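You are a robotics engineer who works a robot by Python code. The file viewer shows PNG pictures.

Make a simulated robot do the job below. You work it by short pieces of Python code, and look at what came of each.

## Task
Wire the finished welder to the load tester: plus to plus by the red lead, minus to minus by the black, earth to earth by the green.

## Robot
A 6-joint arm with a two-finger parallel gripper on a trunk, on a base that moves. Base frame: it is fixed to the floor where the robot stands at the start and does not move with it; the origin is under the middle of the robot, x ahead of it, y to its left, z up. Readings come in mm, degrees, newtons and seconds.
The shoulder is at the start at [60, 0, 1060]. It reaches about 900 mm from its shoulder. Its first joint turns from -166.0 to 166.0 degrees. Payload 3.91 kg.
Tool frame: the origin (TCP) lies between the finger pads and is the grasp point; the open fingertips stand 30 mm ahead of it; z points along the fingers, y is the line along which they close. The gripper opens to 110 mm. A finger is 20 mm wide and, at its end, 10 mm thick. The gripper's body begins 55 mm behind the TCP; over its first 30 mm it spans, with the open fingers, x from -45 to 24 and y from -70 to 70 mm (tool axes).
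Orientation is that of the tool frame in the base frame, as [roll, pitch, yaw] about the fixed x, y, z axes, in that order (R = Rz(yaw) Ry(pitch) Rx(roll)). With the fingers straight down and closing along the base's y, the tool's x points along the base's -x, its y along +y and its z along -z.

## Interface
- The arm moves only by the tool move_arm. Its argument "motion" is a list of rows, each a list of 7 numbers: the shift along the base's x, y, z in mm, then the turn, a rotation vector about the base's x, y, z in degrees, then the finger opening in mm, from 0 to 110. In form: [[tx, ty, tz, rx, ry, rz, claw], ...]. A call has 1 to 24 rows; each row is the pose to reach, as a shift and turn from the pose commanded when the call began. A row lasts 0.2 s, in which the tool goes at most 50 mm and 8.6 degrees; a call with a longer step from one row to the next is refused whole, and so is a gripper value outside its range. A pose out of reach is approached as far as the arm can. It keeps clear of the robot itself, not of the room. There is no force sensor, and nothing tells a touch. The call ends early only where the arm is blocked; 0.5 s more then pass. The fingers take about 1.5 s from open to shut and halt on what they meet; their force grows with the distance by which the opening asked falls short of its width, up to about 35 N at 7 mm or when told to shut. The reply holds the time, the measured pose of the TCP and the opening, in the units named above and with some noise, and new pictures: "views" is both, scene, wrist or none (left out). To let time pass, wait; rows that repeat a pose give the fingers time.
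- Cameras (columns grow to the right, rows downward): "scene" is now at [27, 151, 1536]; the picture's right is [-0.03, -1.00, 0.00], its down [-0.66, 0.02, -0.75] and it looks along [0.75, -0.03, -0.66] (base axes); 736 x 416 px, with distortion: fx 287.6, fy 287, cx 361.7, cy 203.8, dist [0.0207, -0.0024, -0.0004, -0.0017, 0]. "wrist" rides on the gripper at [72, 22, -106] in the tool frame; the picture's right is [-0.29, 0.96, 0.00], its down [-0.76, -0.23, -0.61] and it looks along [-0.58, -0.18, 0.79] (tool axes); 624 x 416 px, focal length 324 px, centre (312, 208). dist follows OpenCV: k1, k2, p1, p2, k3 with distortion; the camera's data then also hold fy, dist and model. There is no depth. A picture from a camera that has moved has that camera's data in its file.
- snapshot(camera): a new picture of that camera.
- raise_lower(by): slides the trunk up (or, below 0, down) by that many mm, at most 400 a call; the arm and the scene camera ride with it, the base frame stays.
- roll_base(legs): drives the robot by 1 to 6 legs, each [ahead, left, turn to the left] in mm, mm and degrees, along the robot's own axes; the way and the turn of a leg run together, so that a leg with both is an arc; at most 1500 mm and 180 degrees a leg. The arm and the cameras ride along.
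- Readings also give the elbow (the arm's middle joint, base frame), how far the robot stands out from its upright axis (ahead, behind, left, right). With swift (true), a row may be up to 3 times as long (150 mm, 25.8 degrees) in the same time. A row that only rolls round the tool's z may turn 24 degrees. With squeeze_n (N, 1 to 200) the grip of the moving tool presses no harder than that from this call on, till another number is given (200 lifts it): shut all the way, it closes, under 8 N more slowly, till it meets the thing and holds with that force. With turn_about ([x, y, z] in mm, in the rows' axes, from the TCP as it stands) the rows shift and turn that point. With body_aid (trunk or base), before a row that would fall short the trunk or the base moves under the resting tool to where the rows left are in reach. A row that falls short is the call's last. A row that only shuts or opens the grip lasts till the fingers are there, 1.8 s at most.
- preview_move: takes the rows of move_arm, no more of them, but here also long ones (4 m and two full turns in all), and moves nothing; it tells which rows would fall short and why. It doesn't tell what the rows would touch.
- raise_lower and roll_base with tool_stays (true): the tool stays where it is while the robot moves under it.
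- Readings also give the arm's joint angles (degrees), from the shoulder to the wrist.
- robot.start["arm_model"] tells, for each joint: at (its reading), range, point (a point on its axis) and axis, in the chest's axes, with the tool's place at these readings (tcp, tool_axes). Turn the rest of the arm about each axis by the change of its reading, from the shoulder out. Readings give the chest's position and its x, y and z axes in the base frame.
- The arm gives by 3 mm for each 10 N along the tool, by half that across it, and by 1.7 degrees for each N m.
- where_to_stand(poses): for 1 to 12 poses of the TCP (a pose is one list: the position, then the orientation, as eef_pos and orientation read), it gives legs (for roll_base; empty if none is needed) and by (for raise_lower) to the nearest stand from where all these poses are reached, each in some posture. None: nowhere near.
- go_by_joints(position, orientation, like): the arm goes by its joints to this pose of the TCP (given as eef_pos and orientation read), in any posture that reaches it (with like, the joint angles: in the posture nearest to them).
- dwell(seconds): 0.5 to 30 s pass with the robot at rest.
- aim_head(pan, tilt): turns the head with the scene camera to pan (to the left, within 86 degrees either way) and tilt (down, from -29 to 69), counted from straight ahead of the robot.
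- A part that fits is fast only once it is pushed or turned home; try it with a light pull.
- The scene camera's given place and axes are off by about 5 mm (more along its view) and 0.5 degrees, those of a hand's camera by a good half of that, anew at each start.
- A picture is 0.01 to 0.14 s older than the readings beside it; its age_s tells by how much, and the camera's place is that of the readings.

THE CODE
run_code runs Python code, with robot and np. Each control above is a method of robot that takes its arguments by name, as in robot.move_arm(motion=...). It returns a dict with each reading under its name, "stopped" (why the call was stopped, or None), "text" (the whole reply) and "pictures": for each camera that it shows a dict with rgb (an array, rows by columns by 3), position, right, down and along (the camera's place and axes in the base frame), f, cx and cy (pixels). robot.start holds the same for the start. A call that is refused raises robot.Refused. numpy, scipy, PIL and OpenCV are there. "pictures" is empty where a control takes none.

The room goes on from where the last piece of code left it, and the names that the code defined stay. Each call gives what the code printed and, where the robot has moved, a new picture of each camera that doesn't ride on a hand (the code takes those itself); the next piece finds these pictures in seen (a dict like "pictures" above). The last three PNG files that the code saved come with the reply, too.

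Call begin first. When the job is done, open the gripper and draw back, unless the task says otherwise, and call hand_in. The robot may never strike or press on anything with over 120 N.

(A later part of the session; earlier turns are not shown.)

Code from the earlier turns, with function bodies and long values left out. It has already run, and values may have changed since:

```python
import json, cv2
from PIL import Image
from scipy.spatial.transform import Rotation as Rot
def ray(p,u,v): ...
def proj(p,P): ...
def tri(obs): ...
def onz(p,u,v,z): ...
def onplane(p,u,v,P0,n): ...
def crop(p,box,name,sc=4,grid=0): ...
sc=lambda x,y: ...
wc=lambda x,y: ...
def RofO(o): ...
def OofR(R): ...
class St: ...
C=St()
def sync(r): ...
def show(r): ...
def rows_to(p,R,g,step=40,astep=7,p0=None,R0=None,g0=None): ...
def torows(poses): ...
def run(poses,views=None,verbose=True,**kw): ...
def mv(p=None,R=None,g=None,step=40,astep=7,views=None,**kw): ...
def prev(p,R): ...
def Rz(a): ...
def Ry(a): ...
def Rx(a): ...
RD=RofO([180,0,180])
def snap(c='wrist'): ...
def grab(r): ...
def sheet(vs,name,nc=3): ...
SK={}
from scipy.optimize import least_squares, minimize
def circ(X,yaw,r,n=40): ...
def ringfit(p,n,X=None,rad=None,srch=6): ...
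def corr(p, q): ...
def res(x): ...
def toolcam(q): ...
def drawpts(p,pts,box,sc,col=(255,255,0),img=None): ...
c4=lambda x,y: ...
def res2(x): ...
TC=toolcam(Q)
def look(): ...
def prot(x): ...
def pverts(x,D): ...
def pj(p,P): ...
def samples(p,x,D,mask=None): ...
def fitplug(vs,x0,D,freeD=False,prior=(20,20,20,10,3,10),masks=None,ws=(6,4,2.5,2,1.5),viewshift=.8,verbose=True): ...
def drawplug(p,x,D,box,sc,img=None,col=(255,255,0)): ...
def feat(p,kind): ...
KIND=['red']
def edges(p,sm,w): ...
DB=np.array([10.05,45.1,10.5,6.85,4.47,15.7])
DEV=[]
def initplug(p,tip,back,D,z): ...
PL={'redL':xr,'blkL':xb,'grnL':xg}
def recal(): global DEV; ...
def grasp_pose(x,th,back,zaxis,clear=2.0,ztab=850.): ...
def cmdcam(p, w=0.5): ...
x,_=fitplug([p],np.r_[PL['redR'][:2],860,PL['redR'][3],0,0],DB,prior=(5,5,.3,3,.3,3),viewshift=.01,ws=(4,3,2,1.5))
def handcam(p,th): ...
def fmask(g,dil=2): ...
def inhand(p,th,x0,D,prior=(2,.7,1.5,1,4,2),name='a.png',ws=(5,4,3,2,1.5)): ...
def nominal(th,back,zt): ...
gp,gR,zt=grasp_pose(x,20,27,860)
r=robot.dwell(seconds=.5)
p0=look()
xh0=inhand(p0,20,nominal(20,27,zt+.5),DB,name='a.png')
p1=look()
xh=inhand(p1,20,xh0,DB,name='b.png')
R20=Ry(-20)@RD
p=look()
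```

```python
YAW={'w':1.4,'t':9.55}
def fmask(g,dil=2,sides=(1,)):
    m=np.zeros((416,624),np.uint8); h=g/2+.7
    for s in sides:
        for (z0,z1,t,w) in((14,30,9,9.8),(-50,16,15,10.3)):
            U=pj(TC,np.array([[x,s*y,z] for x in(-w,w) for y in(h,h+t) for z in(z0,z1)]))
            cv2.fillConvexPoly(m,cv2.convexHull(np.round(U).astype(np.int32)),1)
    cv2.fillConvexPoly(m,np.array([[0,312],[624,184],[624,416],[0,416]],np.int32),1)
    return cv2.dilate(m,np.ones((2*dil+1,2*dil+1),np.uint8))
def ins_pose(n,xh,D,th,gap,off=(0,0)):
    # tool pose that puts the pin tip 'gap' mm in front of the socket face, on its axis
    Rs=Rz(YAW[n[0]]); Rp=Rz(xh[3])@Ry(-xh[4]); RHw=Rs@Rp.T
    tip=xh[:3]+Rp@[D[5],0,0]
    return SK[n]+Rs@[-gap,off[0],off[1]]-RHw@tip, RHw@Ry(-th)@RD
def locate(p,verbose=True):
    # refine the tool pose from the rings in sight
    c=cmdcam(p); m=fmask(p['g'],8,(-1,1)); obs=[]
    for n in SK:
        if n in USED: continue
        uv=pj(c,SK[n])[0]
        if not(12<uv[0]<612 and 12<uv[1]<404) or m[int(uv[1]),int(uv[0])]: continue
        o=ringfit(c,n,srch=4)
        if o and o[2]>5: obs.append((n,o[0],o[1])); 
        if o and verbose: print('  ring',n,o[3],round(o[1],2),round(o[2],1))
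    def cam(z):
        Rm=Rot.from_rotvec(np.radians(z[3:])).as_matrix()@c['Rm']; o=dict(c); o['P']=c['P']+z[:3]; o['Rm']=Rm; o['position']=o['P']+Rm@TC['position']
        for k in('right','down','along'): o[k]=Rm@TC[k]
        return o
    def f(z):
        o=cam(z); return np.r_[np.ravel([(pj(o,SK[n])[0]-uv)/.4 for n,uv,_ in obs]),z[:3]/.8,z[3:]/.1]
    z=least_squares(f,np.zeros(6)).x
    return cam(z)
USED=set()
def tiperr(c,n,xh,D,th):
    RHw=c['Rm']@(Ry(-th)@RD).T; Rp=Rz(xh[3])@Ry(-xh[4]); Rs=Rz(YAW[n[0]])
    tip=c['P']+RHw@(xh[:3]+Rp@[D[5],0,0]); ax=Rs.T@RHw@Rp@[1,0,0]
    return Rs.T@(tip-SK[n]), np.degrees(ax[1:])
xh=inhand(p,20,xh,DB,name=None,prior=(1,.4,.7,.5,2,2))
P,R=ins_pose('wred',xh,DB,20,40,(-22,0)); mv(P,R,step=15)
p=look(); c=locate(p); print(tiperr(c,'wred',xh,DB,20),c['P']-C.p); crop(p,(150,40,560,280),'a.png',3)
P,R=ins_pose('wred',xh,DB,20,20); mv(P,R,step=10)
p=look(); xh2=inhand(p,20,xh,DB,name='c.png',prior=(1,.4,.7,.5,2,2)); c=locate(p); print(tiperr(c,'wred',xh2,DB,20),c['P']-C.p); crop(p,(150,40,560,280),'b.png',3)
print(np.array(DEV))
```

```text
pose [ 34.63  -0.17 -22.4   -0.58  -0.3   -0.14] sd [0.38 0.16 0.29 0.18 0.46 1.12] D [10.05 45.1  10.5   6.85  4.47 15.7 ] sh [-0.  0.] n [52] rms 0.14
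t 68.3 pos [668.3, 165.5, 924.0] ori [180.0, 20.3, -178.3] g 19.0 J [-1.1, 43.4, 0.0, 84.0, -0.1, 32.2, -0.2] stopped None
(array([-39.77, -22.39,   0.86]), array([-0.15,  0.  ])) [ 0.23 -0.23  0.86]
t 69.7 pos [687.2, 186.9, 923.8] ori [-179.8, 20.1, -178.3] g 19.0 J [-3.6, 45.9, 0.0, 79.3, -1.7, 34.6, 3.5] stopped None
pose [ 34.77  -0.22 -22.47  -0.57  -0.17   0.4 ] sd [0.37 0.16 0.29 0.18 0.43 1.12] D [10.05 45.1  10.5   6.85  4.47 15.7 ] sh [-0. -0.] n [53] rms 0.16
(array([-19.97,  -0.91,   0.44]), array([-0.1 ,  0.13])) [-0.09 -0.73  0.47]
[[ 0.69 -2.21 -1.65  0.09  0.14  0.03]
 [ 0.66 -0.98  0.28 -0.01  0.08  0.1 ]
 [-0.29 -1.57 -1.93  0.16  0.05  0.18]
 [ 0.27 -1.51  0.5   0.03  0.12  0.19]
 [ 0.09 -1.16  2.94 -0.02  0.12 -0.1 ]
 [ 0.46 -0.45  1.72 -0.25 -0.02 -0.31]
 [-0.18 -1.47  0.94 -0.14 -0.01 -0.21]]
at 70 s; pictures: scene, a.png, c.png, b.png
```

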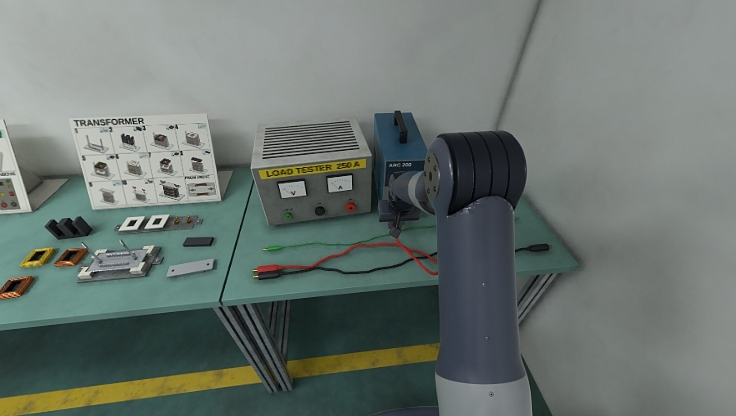

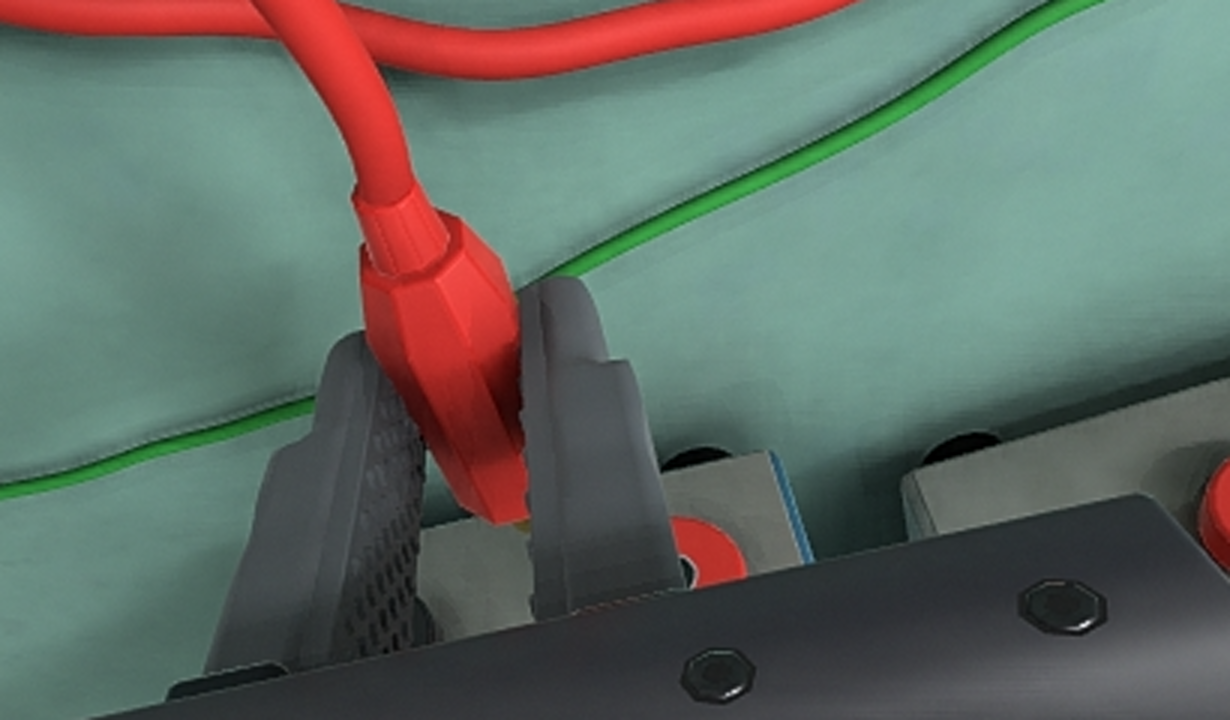

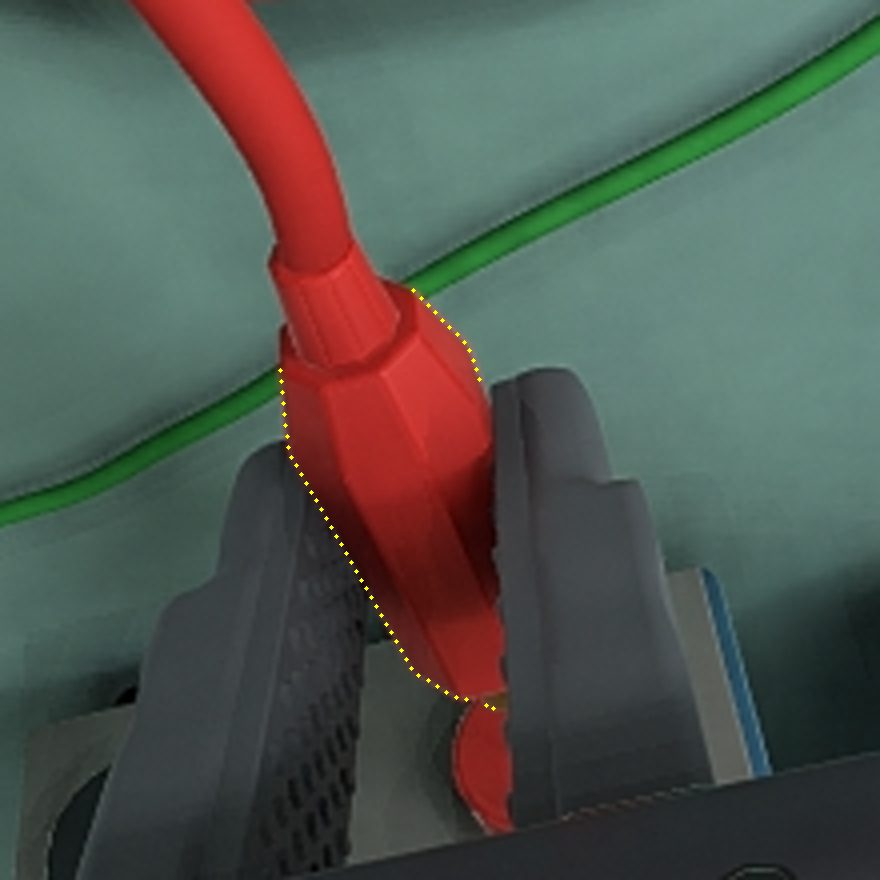

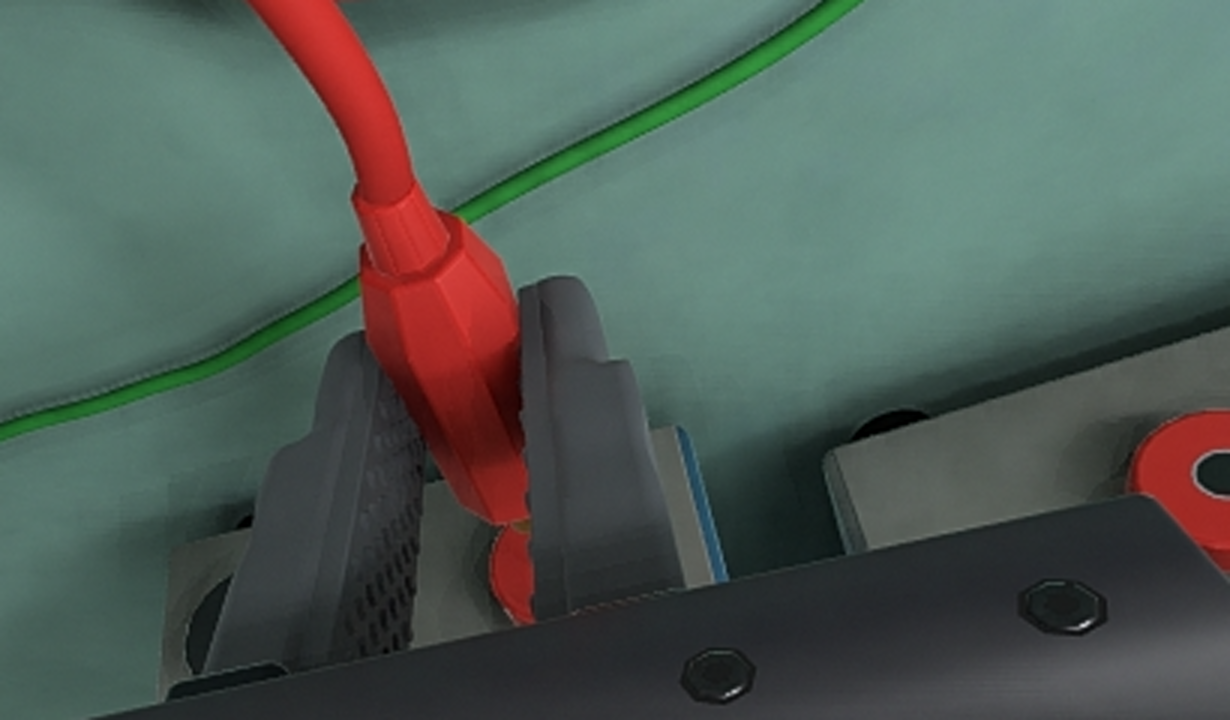

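```python
def fmask(g,dil=2,sides=(1,)):
    m=np.zeros((416,624),np.uint8); h=g/2+.7
    for s in sides:
        for (z0,z1,t,w) in((14,30,9,9.8),(-50,16,15,10.3)):
            U=pj(TC,np.array([[x,s*y,z] for x in(-w,w) for y in(h,h+t) for z in(z0,z1)]))
            cv2.fillConvexPoly(m,cv2.convexHull(np.round(U).astype(np.int32)),1)
    cv2.fillConvexPoly(m,np.array([[20,378],[72,300],[531,203],[600,278],[624,416],[0,416]],np.int32),1)
    return cv2.dilate(m,np.ones((2*dil+1,2*dil+1),np.uint8))
def locate(p,verbose=True):
    c=cmdcam(p); m=fmask(p['g'],3,(-1,1)); obs=[]
    for n in SK:
        if n in USED: continue
        uv=pj(c,SK[n])[0]
        if not(12<uv[0]<612 and 12<uv[1]<404) or m[int(uv[1]),int(uv[0])]: continue
        o=ringfit(c,n,srch=4,rad=2.85 if 'grn' in n else 5.3)
        if o and o[2]>4.5 and abs(o[1]/(2.85 if 'grn' in n else 5.3)-1)<.06: obs.append((n,o[0],o[1]))
        if o and verbose: print('  ring',n,o[3],round(o[1],2),round(o[2],1))
    def cam(z):
        Rm=Rot.from_rotvec(np.radians(z[3:])).as_matrix()@c['Rm']; o=dict(c); o['P']=c['P']+z[:3]; o['Rm']=Rm; o['position']=o['P']+Rm@TC['position']
        for k in('right','down','along'): o[k]=Rm@TC[k]
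        return o
    def f(z):
        o=cam(z); return np.r_[np.ravel([(pj(o,SK[n])[0]-uv)/.4 for n,uv,_ in obs]),z[:3]/.8,z[3:]/.1]
    z=least_squares(f,np.zeros(6)).x
    return cam(z)
c=locate(p); print(tiperr(c,'wred',xh2,DB,20),c['P']-C.p)
xh=(xh+xh2)/2
for gap,off in((16,(10,0)),(10,(12,-3)),(16,(9,0))):
    P,R=ins_pose('wred',xh,DB,20,gap,off); mv(P,R,step=8)
    p=look(); c=locate(p); print(tiperr(c,'wred',xh,DB,20),c['P']-C.p,DEV[-1])
pts=np.vstack([pj(c,circ(SK[n],YAW[n[0]],r_,24)) for n in SK for r_ in(5.3,16)])
Image.fromarray(drawpts(c,pts,(150,100,600,280),3)).save('a.png')
```

```text
ring tred [ 0.54 -2.25] 5.26 8.6
(array([-19.33,  -1.35,   1.27]), array([-0.13,  0.15])) [ 0.55 -1.14  1.29]
t 70.9 pos [690.8, 197.5, 923.8] ori [-179.8, 20.2, -178.3] g 19.0 J [-4.8, 46.4, 0.0, 78.4, -2.3, 35.0, 5.1] stopped None
  ring wred [ 0.51 -0.03] 5.21 7.0
  ring wblk [ 0.97 -0.1 ] 5.29 7.7
  ring tred [ 0.11 -0.17] 5.27 8.7
(array([-16.31,   8.99,   1.45]), array([-0.2 ,  0.07])) [-0.32 -0.82  1.39] [ 0.23 -1.08  2.33 -0.09 -0.2  -0.28]
t 72.0 pos [697.6, 199.8, 920.3] ori [-179.8, 20.3, -178.4] g 19.0 J [-4.9, 47.5, 0.0, 77.1, -2.4, 35.2, 5.3] stopped None
  ring wred [ 0.47 -0.25] 5.25 7.7
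  ring wblk [ 1.06 -0.29] 5.22 8.0
  ring tred [-0.35 -0.49] 5.27 8.7
(array([-10.49,  11.09,  -2.39]), array([-0.24,  0.04])) [-0.49 -0.69  0.57] [ 0.13 -0.93  0.24 -0.24 -0.08 -0.4 ]
t 73.2 pos [691.1, 196.8, 923.5] ori [-179.8, 20.3, -178.4] g 19.0 J [-4.7, 46.3, 0.0, 78.5, -2.2, 34.9, 5.0] stopped None
  ring wred [-0.5  -0.81] 5.19 7.2
  ring tred [-1.03 -1.06] 5.28 8.9
(array([-16.2 ,   8.94,   1.19]), array([-0.17,  0.04])) [-0.22  0.11  1.16] [-0.59 -0.26  1.12 -0.13 -0.03 -0.23]
at 74 s; pictures: scene, a.png
```

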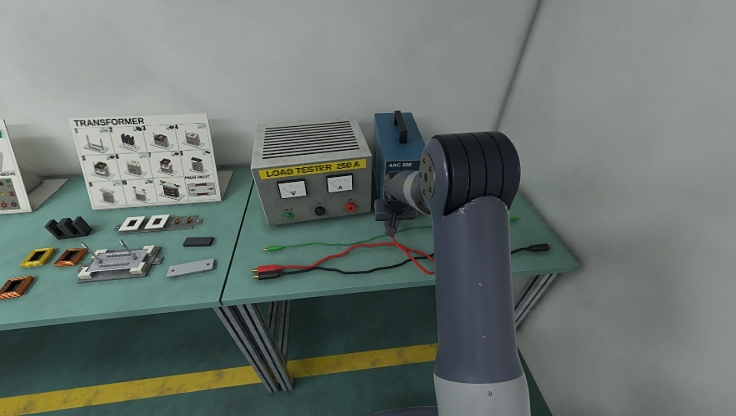

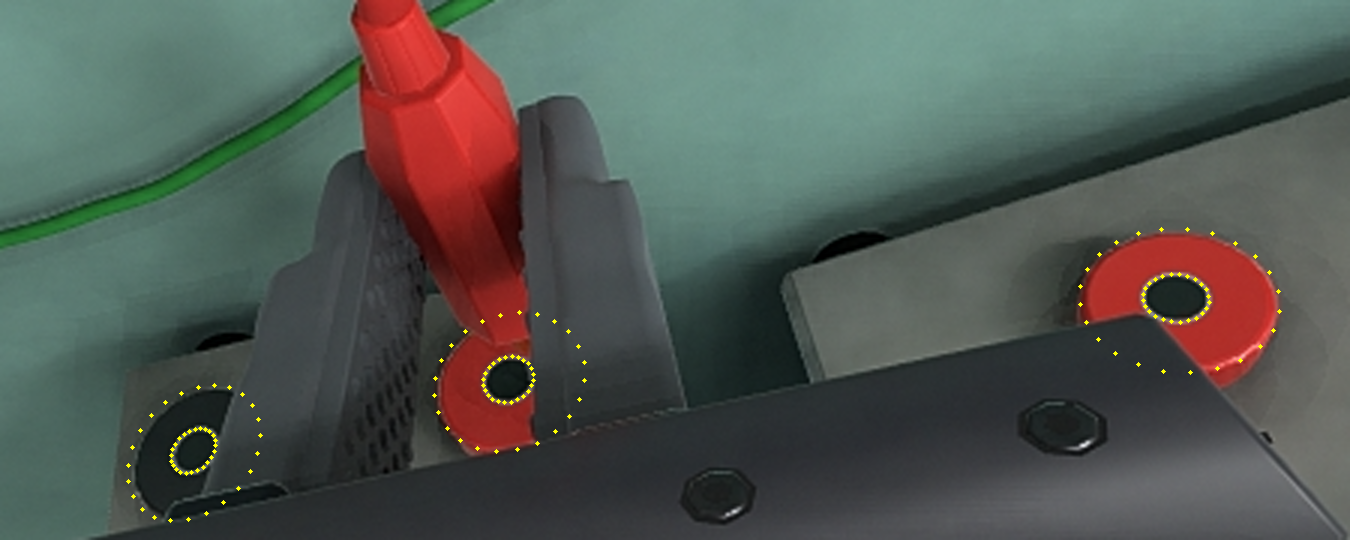

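```python
def step(n,gap,off,xh,D,th,st=3,name=None,fit=True):
    P,R=ins_pose(n,xh,D,th,gap,off); mv(P,R,step=st,verbose=False)
    p=look(); c=locate(p,False); e,a=tiperr(c,n,xh,D,th)
    print('cmd gap',gap,'tip',e,'ang',a,'dev',DEV[-1],'g',p['g'])
    if fit: inhand(p,th,xh,D,name=None,prior=(2,.4,1,.5,3,2),ws=(3,2,1.5))
    if name: crop(p,(200,60,600,280),name,3)
    return p
off=(0.4,-1.2)
p=step('wred',8,off,xh,DB,20,8)
p=step('wred',2,off,xh,DB,20,name='a.png')
p=step('wred',-2,off,xh,DB,20,2)
p=step('wred',-5,off,xh,DB,20,2,name='b.png')
```

```text
cmd gap 8 tip [-7.69 -0.55  0.14] ang [-0.19  0.05] dev [ 0.02 -1.54  1.42 -0.09 -0.08 -0.3 ] g 19.0
pose [ 34.72  -0.24 -22.6   -0.54  -0.23   0.07] sd [0.42 0.17 0.33 0.18 0.49 1.2 ] D [10.05 45.1  10.5   6.85  4.47 15.7 ] sh [-0. -0.] n [52] rms 0.21
cmd gap 2 tip [-2.43 -1.01 -1.09] ang [-0.19  0.02] dev [-0.22 -1.63  0.08 -0.11 -0.1  -0.28] g 19.0
pose [ 34.7   -0.24 -22.59  -0.55  -0.26   0.31] sd [0.42 0.17 0.33 0.18 0.5  1.21] D [10.05 45.1  10.5   6.85  4.47 15.7 ] sh [-0. -0.] n [50] rms 0.19
cmd gap -2 tip [ 2.21 -0.6  -1.02] ang [-0.17  0.  ] dev [-0.14 -1.57  0.43 -0.08 -0.04 -0.18] g 19.0
pose [ 34.58  -0.22 -22.67  -0.57  -0.59   0.43] sd [0.41 0.17 0.33 0.18 0.5  1.21] D [10.05 45.1  10.5   6.85  4.47 15.7 ] sh [-0. -0.] n [48] rms 0.17
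cmd gap -5 tip [ 4.77 -0.31 -0.41] ang [-0.03 -0.02] dev [-0.17 -0.75  0.25  0.   -0.02 -0.03] g 19.0
pose [ 34.57  -0.21 -22.77  -0.55  -0.69   0.19] sd [0.44 0.17 0.35 0.2  0.63 1.2 ] D [10.05 45.1  10.5   6.85  4.47 15.7 ] sh [-0. -0.] n [48] rms 0.21
at 79 s; pictures: scene, a.png, b.png
```

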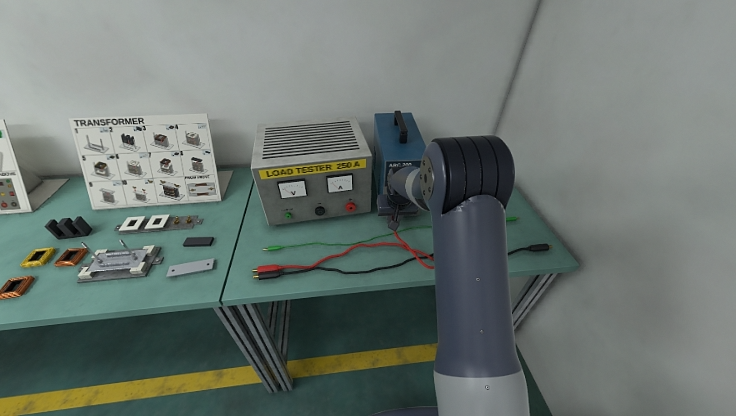

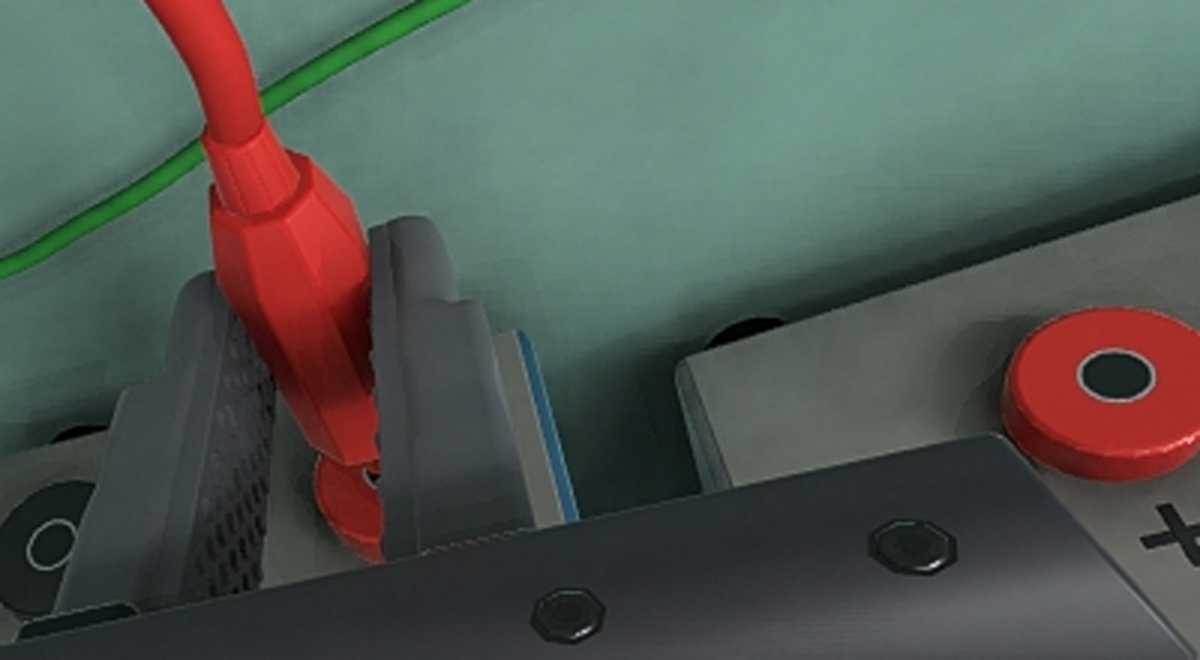

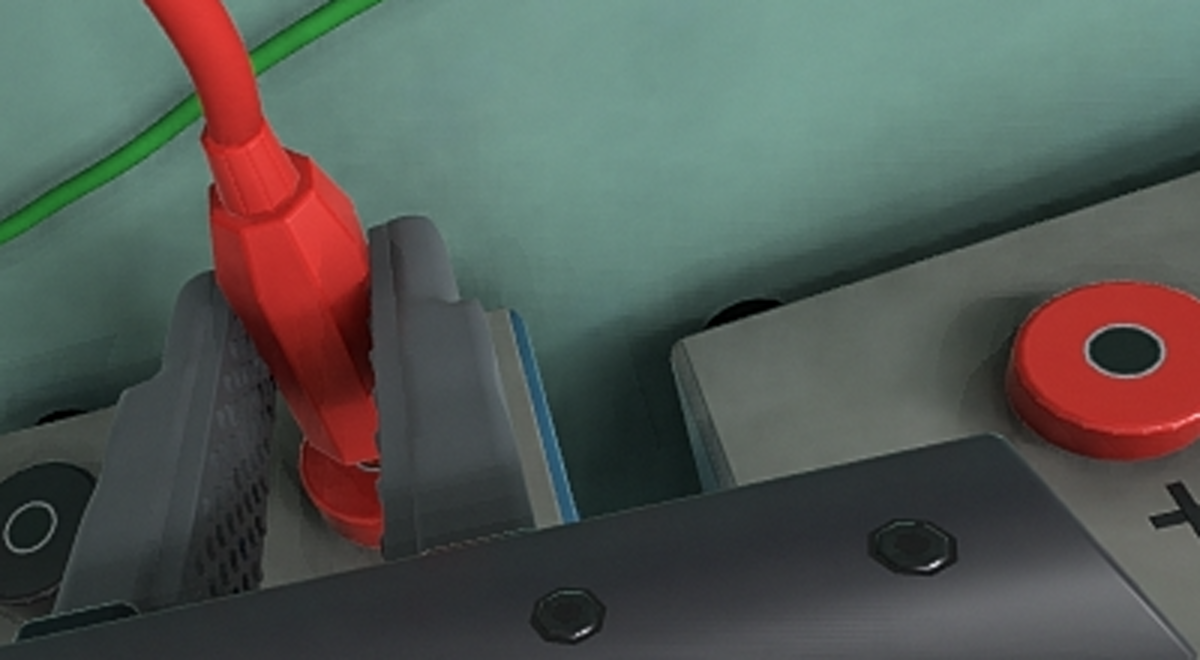

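```python
USED.add('wred'); off=(0.7,-1.0)
for g_ in(-9,-13,-16,-18.5): p=step('wred',g_,off,xh,DB,20,2,name='a.png')
```

```text
cmd gap -9 tip [ 6.53 -0.28 -0.44] ang [-0.16 -0.24] dev [-2.   -0.57  1.49 -0.19  0.51 -0.3 ] g 19.0
pose [ 34.52  -0.18 -22.72  -0.53  -0.74   0.07] sd [0.44 0.18 0.35 0.2  0.62 1.19] D [10.05 45.1  10.5   6.85  4.47 15.7 ] sh [ 0. -0.] n [47] rms 0.21
cmd gap -13 tip [10.38 -0.27 -0.45] ang [-0.06 -0.25] dev [-1.46 -1.    0.86  0.05  0.43 -0.07] g 19.0
pose [ 34.38  -0.13 -22.66  -0.53  -0.87   0.33] sd [0.44 0.18 0.35 0.2  0.62 1.19] D [10.05 45.1  10.5   6.85  4.47 15.7 ] sh [ 0. -0.] n [46] rms 0.21
cmd gap -16 tip [11.45 -0.32 -0.49] ang [-0.1  -0.29] dev [-4.53 -1.54  0.14 -0.13  0.62 -0.29] g 19.0
pose [ 34.33  -0.1  -22.66  -0.5   -0.91   0.19] sd [0.44 0.18 0.36 0.2  0.62 1.19] D [10.05 45.1  10.5   6.85  4.47 15.7 ] sh [ 0. -0.] n [46] rms 0.2
cmd gap -18.5 tip [12.47 -0.27 -0.52] ang [-0.11 -0.38] dev [-6.24  0.24  1.23 -0.09  0.73 -0.21] g 19.0
pose [ 34.34  -0.11 -22.79  -0.49  -1.07   0.07] sd [0.44 0.18 0.36 0.2  0.62 1.18] D [10.05 45.1  10.5   6.85  4.47 15.7 ] sh [ 0. -0.] n [45] rms 0.19
at 84 s; pictures: scene, a.png
```

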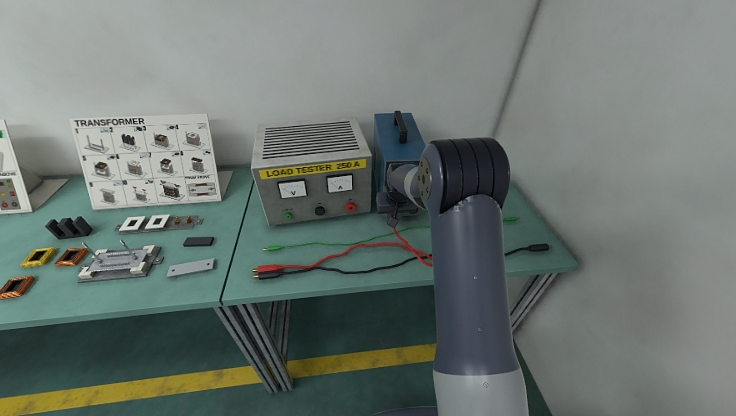

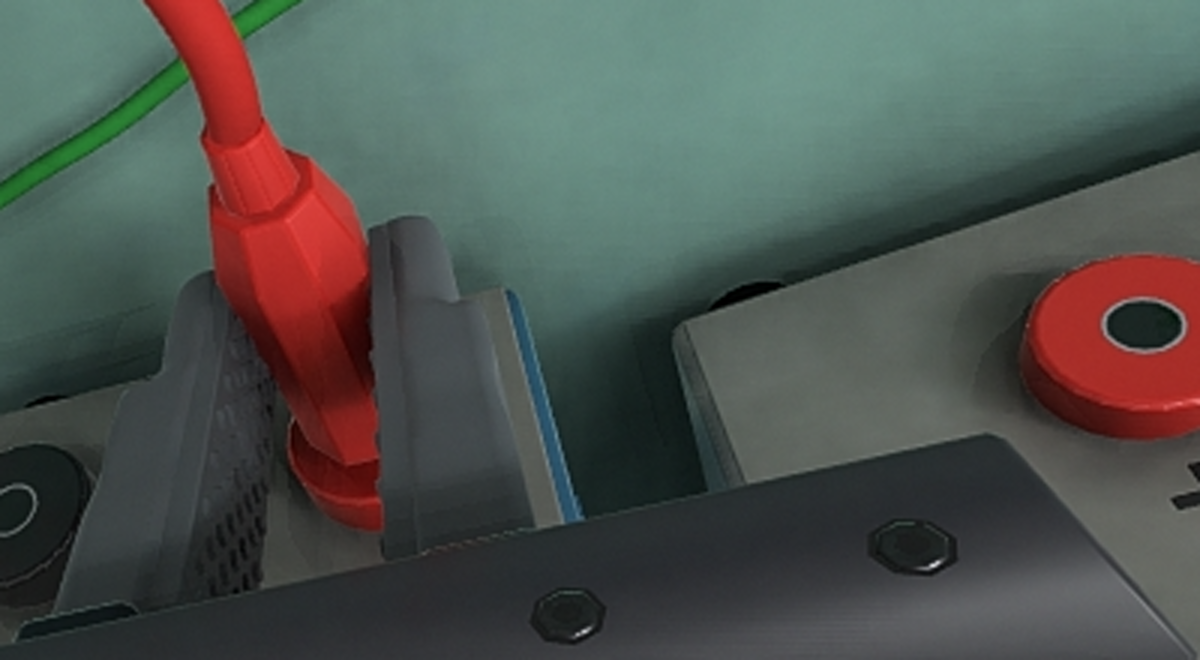

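```python
def locate(p,verbose=True,free=False):
    c=cmdcam(p,0 if free else .5); m=fmask(p['g'],3,(-1,1)); obs=[]
    if free:
        c['Rm']=Rot.from_matrix(np.array([p['R'],p['R2']])).mean().as_matrix()
    def cam(z):
        Rm=Rot.from_rotvec(np.radians(z[3:])).as_matrix()@c['Rm']; o=dict(c); o['P']=c['P']+z[:3]; o['Rm']=Rm; o['position']=o['P']+Rm@TC['position']
        for k in('right','down','along'): o[k]=Rm@TC[k]
        return o
    c=cam(np.zeros(6))
    for n in SK:
        if n in USED: continue
        uv=pj(c,SK[n])[0]
        if not(12<uv[0]<612 and 12<uv[1]<404) or m[int(uv[1]),int(uv[0])]: continue
        o=ringfit(c,n,srch=4,rad=2.85 if 'grn' in n else 5.3)
        if o and o[2]>4.5 and abs(o[1]/(2.85 if 'grn' in n else 5.3)-1)<.06: obs.append((n,o[0],o[1]))
        if o and verbose: print('  ring',n,o[3],round(o[1],2),round(o[2],1))
    def f(z):
        o=cam(z); return np.r_[np.ravel([(pj(o,SK[n])[0]-uv)/.4 for n,uv,_ in obs]),z[:3]/.8,z[3:]/.12]
    z=least_squares(f,np.zeros(6)).x
    return cam(z)
def step(n,gap,off,xh,D,th,st=3,name=None,fit=True):
    P,R=ins_pose(n,xh,D,th,gap,off); mv(P,R,step=st,verbose=False)
    p=look(); c=locate(p,False,gap<0)
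    x=xh
    if fit:
        x,_=fitplug([handcam(p,th)],xh,D,prior=(2,.4,1,.5,3,2),masks=[fmask(p['g'])],viewshift=.01,ws=(3,2,1.5),verbose=False)
    e,a=tiperr(c,n,x,D,th)
    print('gap',gap,'tip',e,'ang',a,'dev',DEV[-1],'g',p['g'],'slip',(x-xh)[[0,2,4]])
    if name: crop(p,(200,60,600,280),name,3)
    return p
c=locate(p,True,True); print(tiperr(c,'wred',xh,DB,20))
p=step('wred',-20.5,off,xh,DB,20,2,name='a.png')
```

```text
ring wblk [ 1.67 -0.48] 5.25 7.7
  ring tred [ 2.49 -0.85] 5.29 8.7
(array([12.07, -0.17, -0.37]), array([-0.26, -0.73]))
gap -20.5 tip [14.96 -0.14 -1.01] ang [-0.16 -1.45] dev [-4.87 -0.6   0.04 -0.08  0.71 -0.2 ] g 19.0 slip [-0.41 -0.34 -0.74]
at 85 s; pictures: scene, a.png
```

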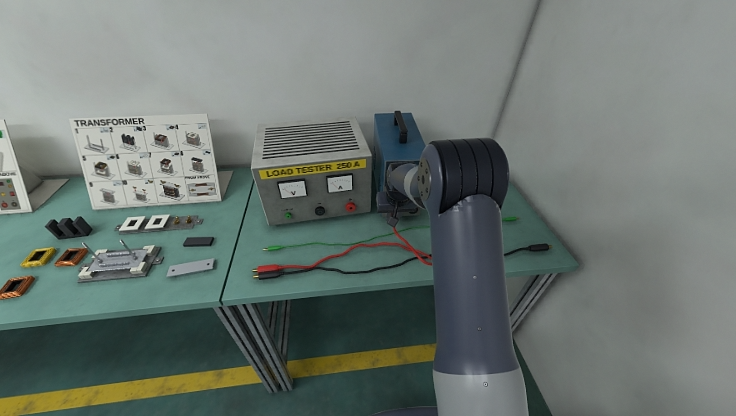

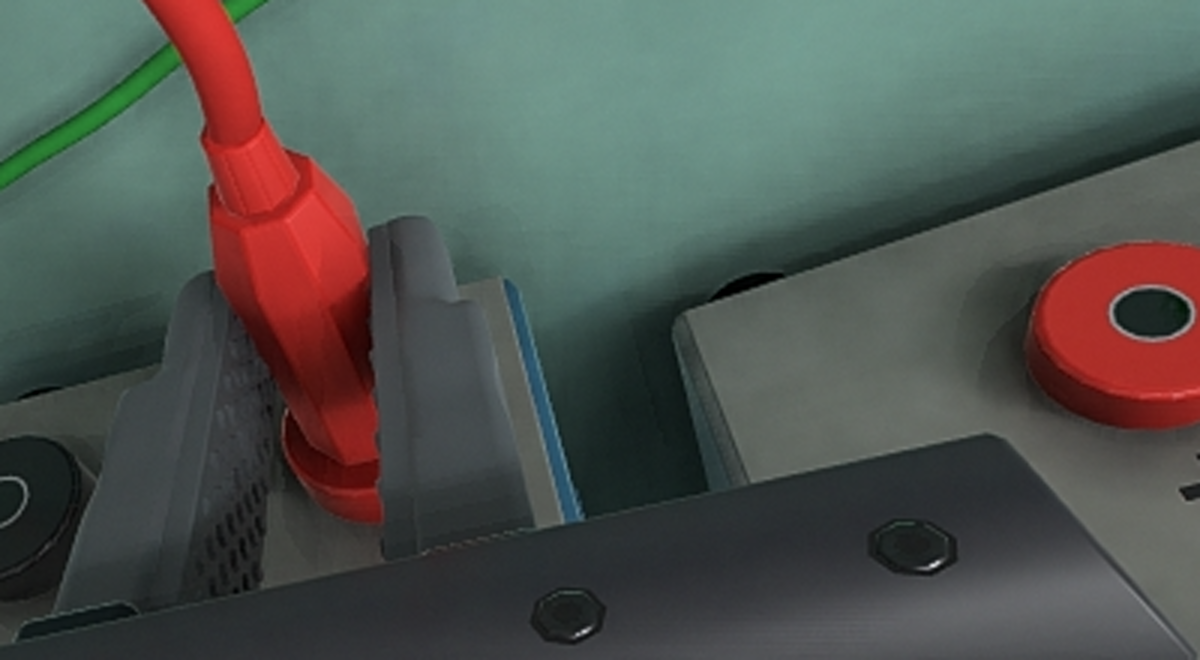

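```python
p=step('wred',-22.5,off,xh,DB,20,2)
p=step('wred',-16,off,xh,DB,20,2,name='a.png')
p=step('wred',-14,off,xh,DB,20,2,name='b.png')
p=step('wred',-16.5,off,xh,DB,20,2)
```

```text
gap -22.5 tip [15.7  -0.39 -1.79] ang [-0.37 -2.54] dev [-5.06 -1.69  1.15 -0.15  0.77 -0.21] g 19.0 slip [-0.74 -0.88 -1.78]
gap -16 tip [15.71 -0.12 -1.11] ang [-0.35 -1.38] dev [ 1.05 -0.85  0.36 -0.22  0.06 -0.24] g 19.0 slip [-0.76 -0.43 -1.29]
gap -14 tip [15.94 -0.03 -0.97] ang [-0.41 -0.85] dev [ 2.87  0.27  0.19 -0.25 -0.07 -0.35] g 19.0 slip [-0.53 -0.38 -0.97]
gap -16.5 tip [15.91 -0.34 -1.74] ang [-0.55 -1.57] dev [ 0.38  0.11  0.17 -0.21 -0.07 -0.27] g 19.0 slip [-0.57 -0.95 -1.69]
at 90 s; pictures: scene, a.png, b.png
```

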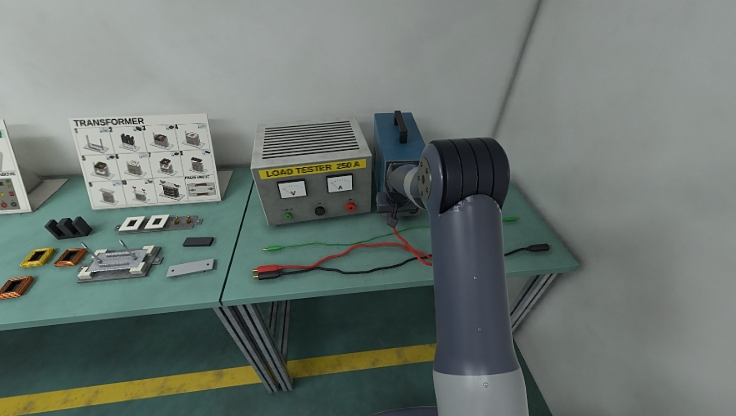

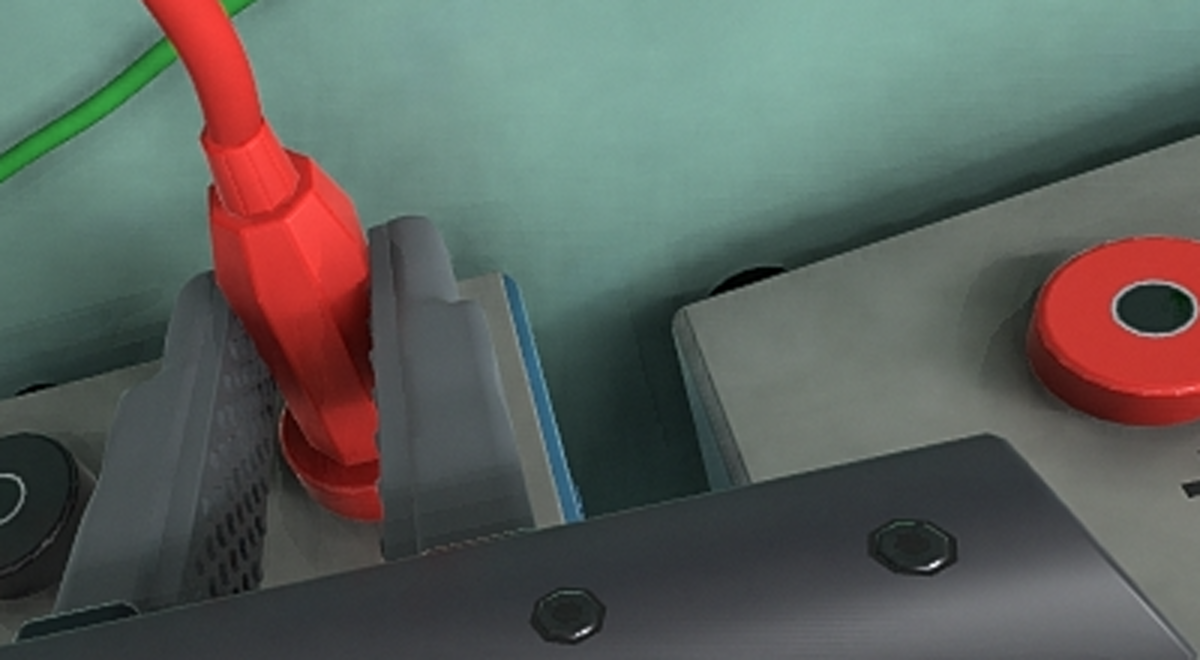

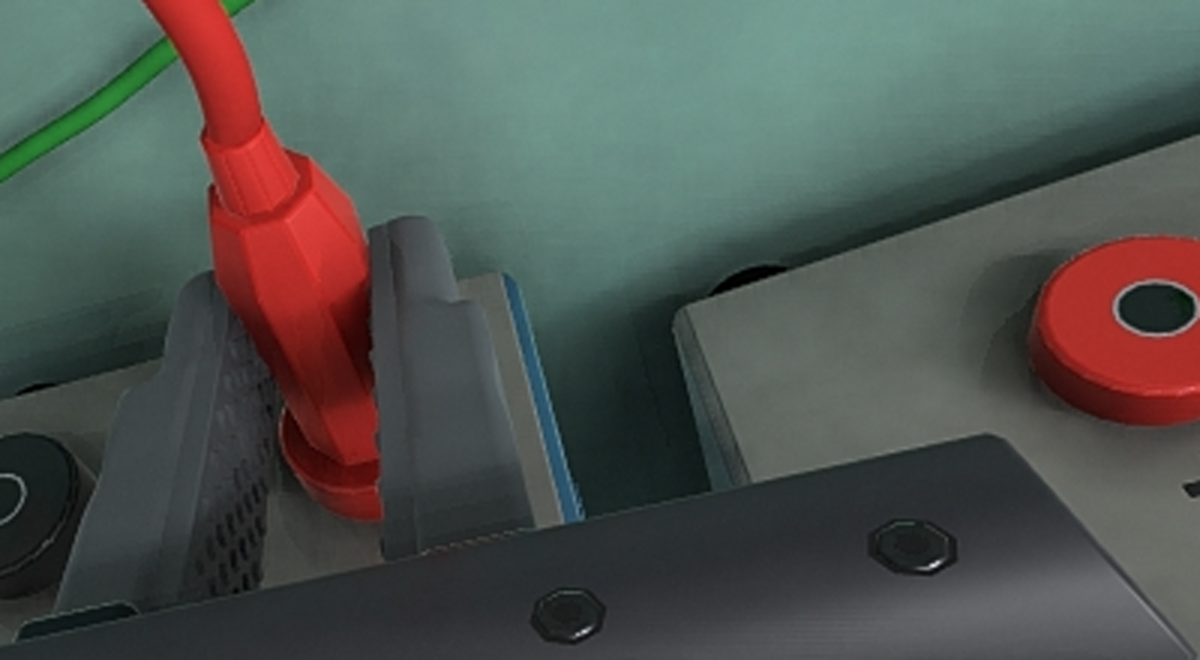

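```python
def release(g=40,up=45):
    mv(g=g,verbose=False); robot.dwell(seconds=.5)
    mv(C.p+[-8,0,up],step=12)
release()
mv([690,160,985],Rz(0)@Ry(-15)@RD,g=110)
mv([735,100,965],Rz(65)@Ry(-10)@RD) if False else None
mv([685,140,975],Rz(40)@Ry(-15)@RD)
p=look(); c=locate(p); crop(p,(0,0,624,416),'a.png',2,50)
KIND[0]='red'
x,_=fitplug([c],np.r_[SK['wred'],1.4,0,0],DB,prior=(3,1,1,2,2,5),masks=[fmask(110,2,(-1,1))],viewshift=.01,ws=(3,2,1.5)); print(x[:3]-SK['wred'])
uv=pj(c,SK['wred'])[0].astype(int); crop(p,(max(0,uv[0]-110),max(0,uv[1]-80),uv[0]+50,uv[1]+50),'b.png',6)
```

```text
t 92.4 pos [713.9, 189.6, 967.5] ori [-179.8, 20.3, -177.8] g 40.4 J [-3.6, 45.2, 0.0, 71.2, -1.2, 43.3, 2.6] stopped None
t 93.4 pos [689.2, 159.3, 984.4] ori [-180.0, 14.8, 179.8] g 109.6 J [-0.6, 42.5, 0.0, 71.7, -0.4, 50.9, 1.4] stopped None
t 95.2 pos [685.5, 140.2, 975.9] ori [180.0, 15.0, -140.0] g 109.6 J [5.3, 44.5, 0.0, 70.0, 12.9, 55.4, -51.4] stopped None
  ring wblk [-0.19  0.44] 5.22 8.9
  ring tgrn [ 0.69 -0.26] 3.13 4.8
pose [757.44 189.99 900.83   1.61  -0.13   1.67] sd [0.77 0.42 0.76 0.84 1.38 2.8 ] D [10.05 45.1  10.5   6.85  4.47 15.7 ] sh [-0.  0.] n [47] rms 0.15
[-0.03 -0.21  0.55]
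at 96 s; pictures: scene, a.png, b.png
```

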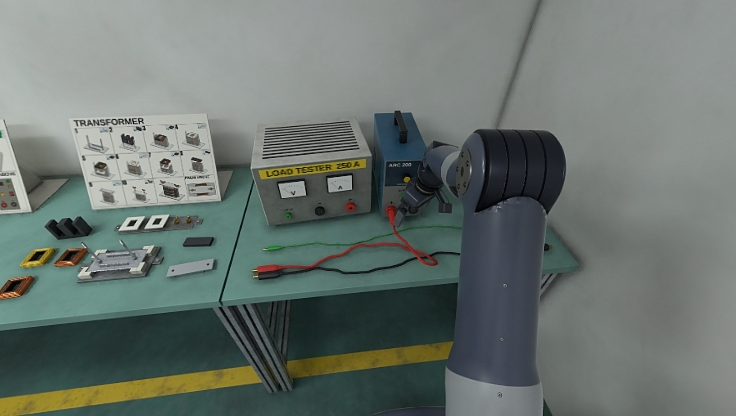

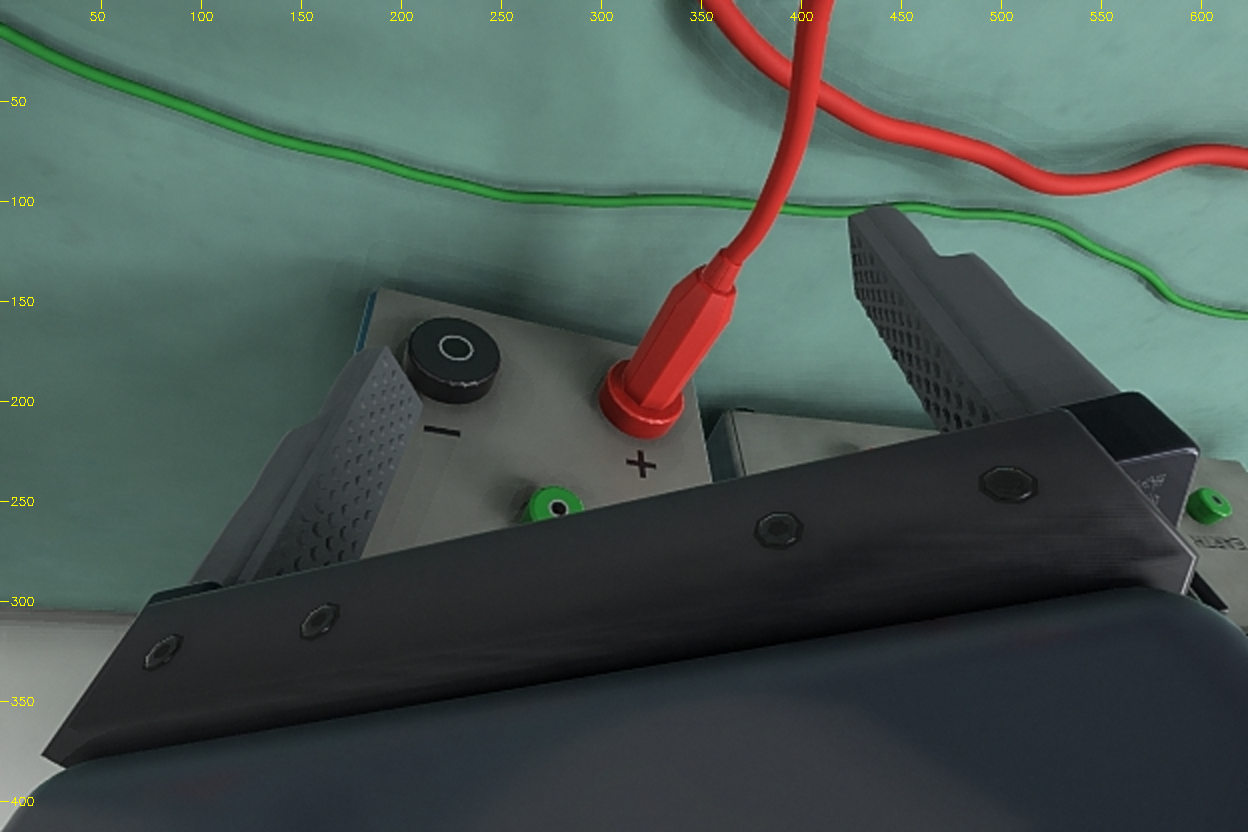

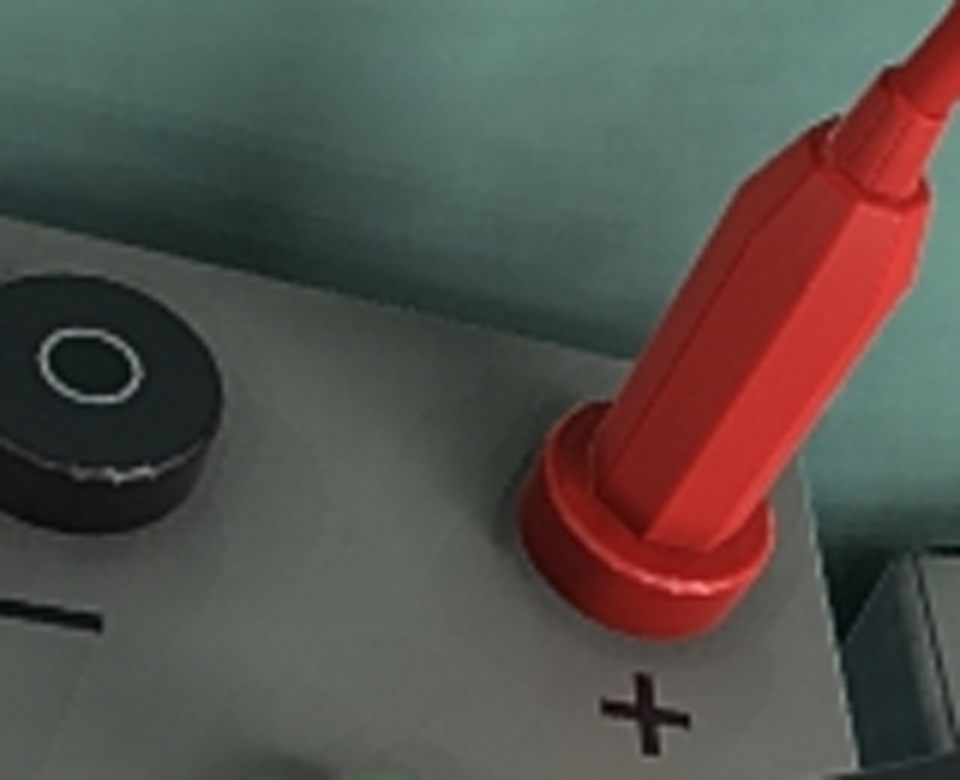

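```python
mv([620,250,1030],Rz(40)@Ry(-15)@RD)
mv([580,540,960],Rz(50)@Ry(-15)@RD); L1=cmdcam(look())
mv([575,535,945],Rz(100)@Ry(-15)@RD); L2=cmdcam(look())
crop(L1,(0,0,624,416),'a.png',2,50);crop(L2,(0,0,624,416),'b.png',2,50); print(np.array(DEV[-2:]))
```

```text
t 97.5 pos [621.0, 250.5, 1030.4] ori [-180.0, 14.9, -140.0] g 109.6 J [-7.7, 31.7, 0.0, 80.7, 9.6, 55.2, -36.5] stopped None
t 100.2 pos [582.6, 539.4, 960.9] ori [179.8, 14.7, -130.3] g 109.6 J [-38.6, 49.0, 0.0, 64.6, 3.8, 51.9, -12.9] stopped None
t 102.8 pos [575.7, 535.0, 945.3] ori [179.8, 14.8, -80.0] g 109.6 J [-35.0, 53.1, 0.0, 59.7, 15.4, 61.6, -71.3] stopped None
[[ 1.77 -0.95  0.61  0.06  0.29 -0.09]
 [ 0.31  0.6   0.5  -0.13  0.21 -0.06]]
at 103 s; pictures: scene, a.png, b.png
```

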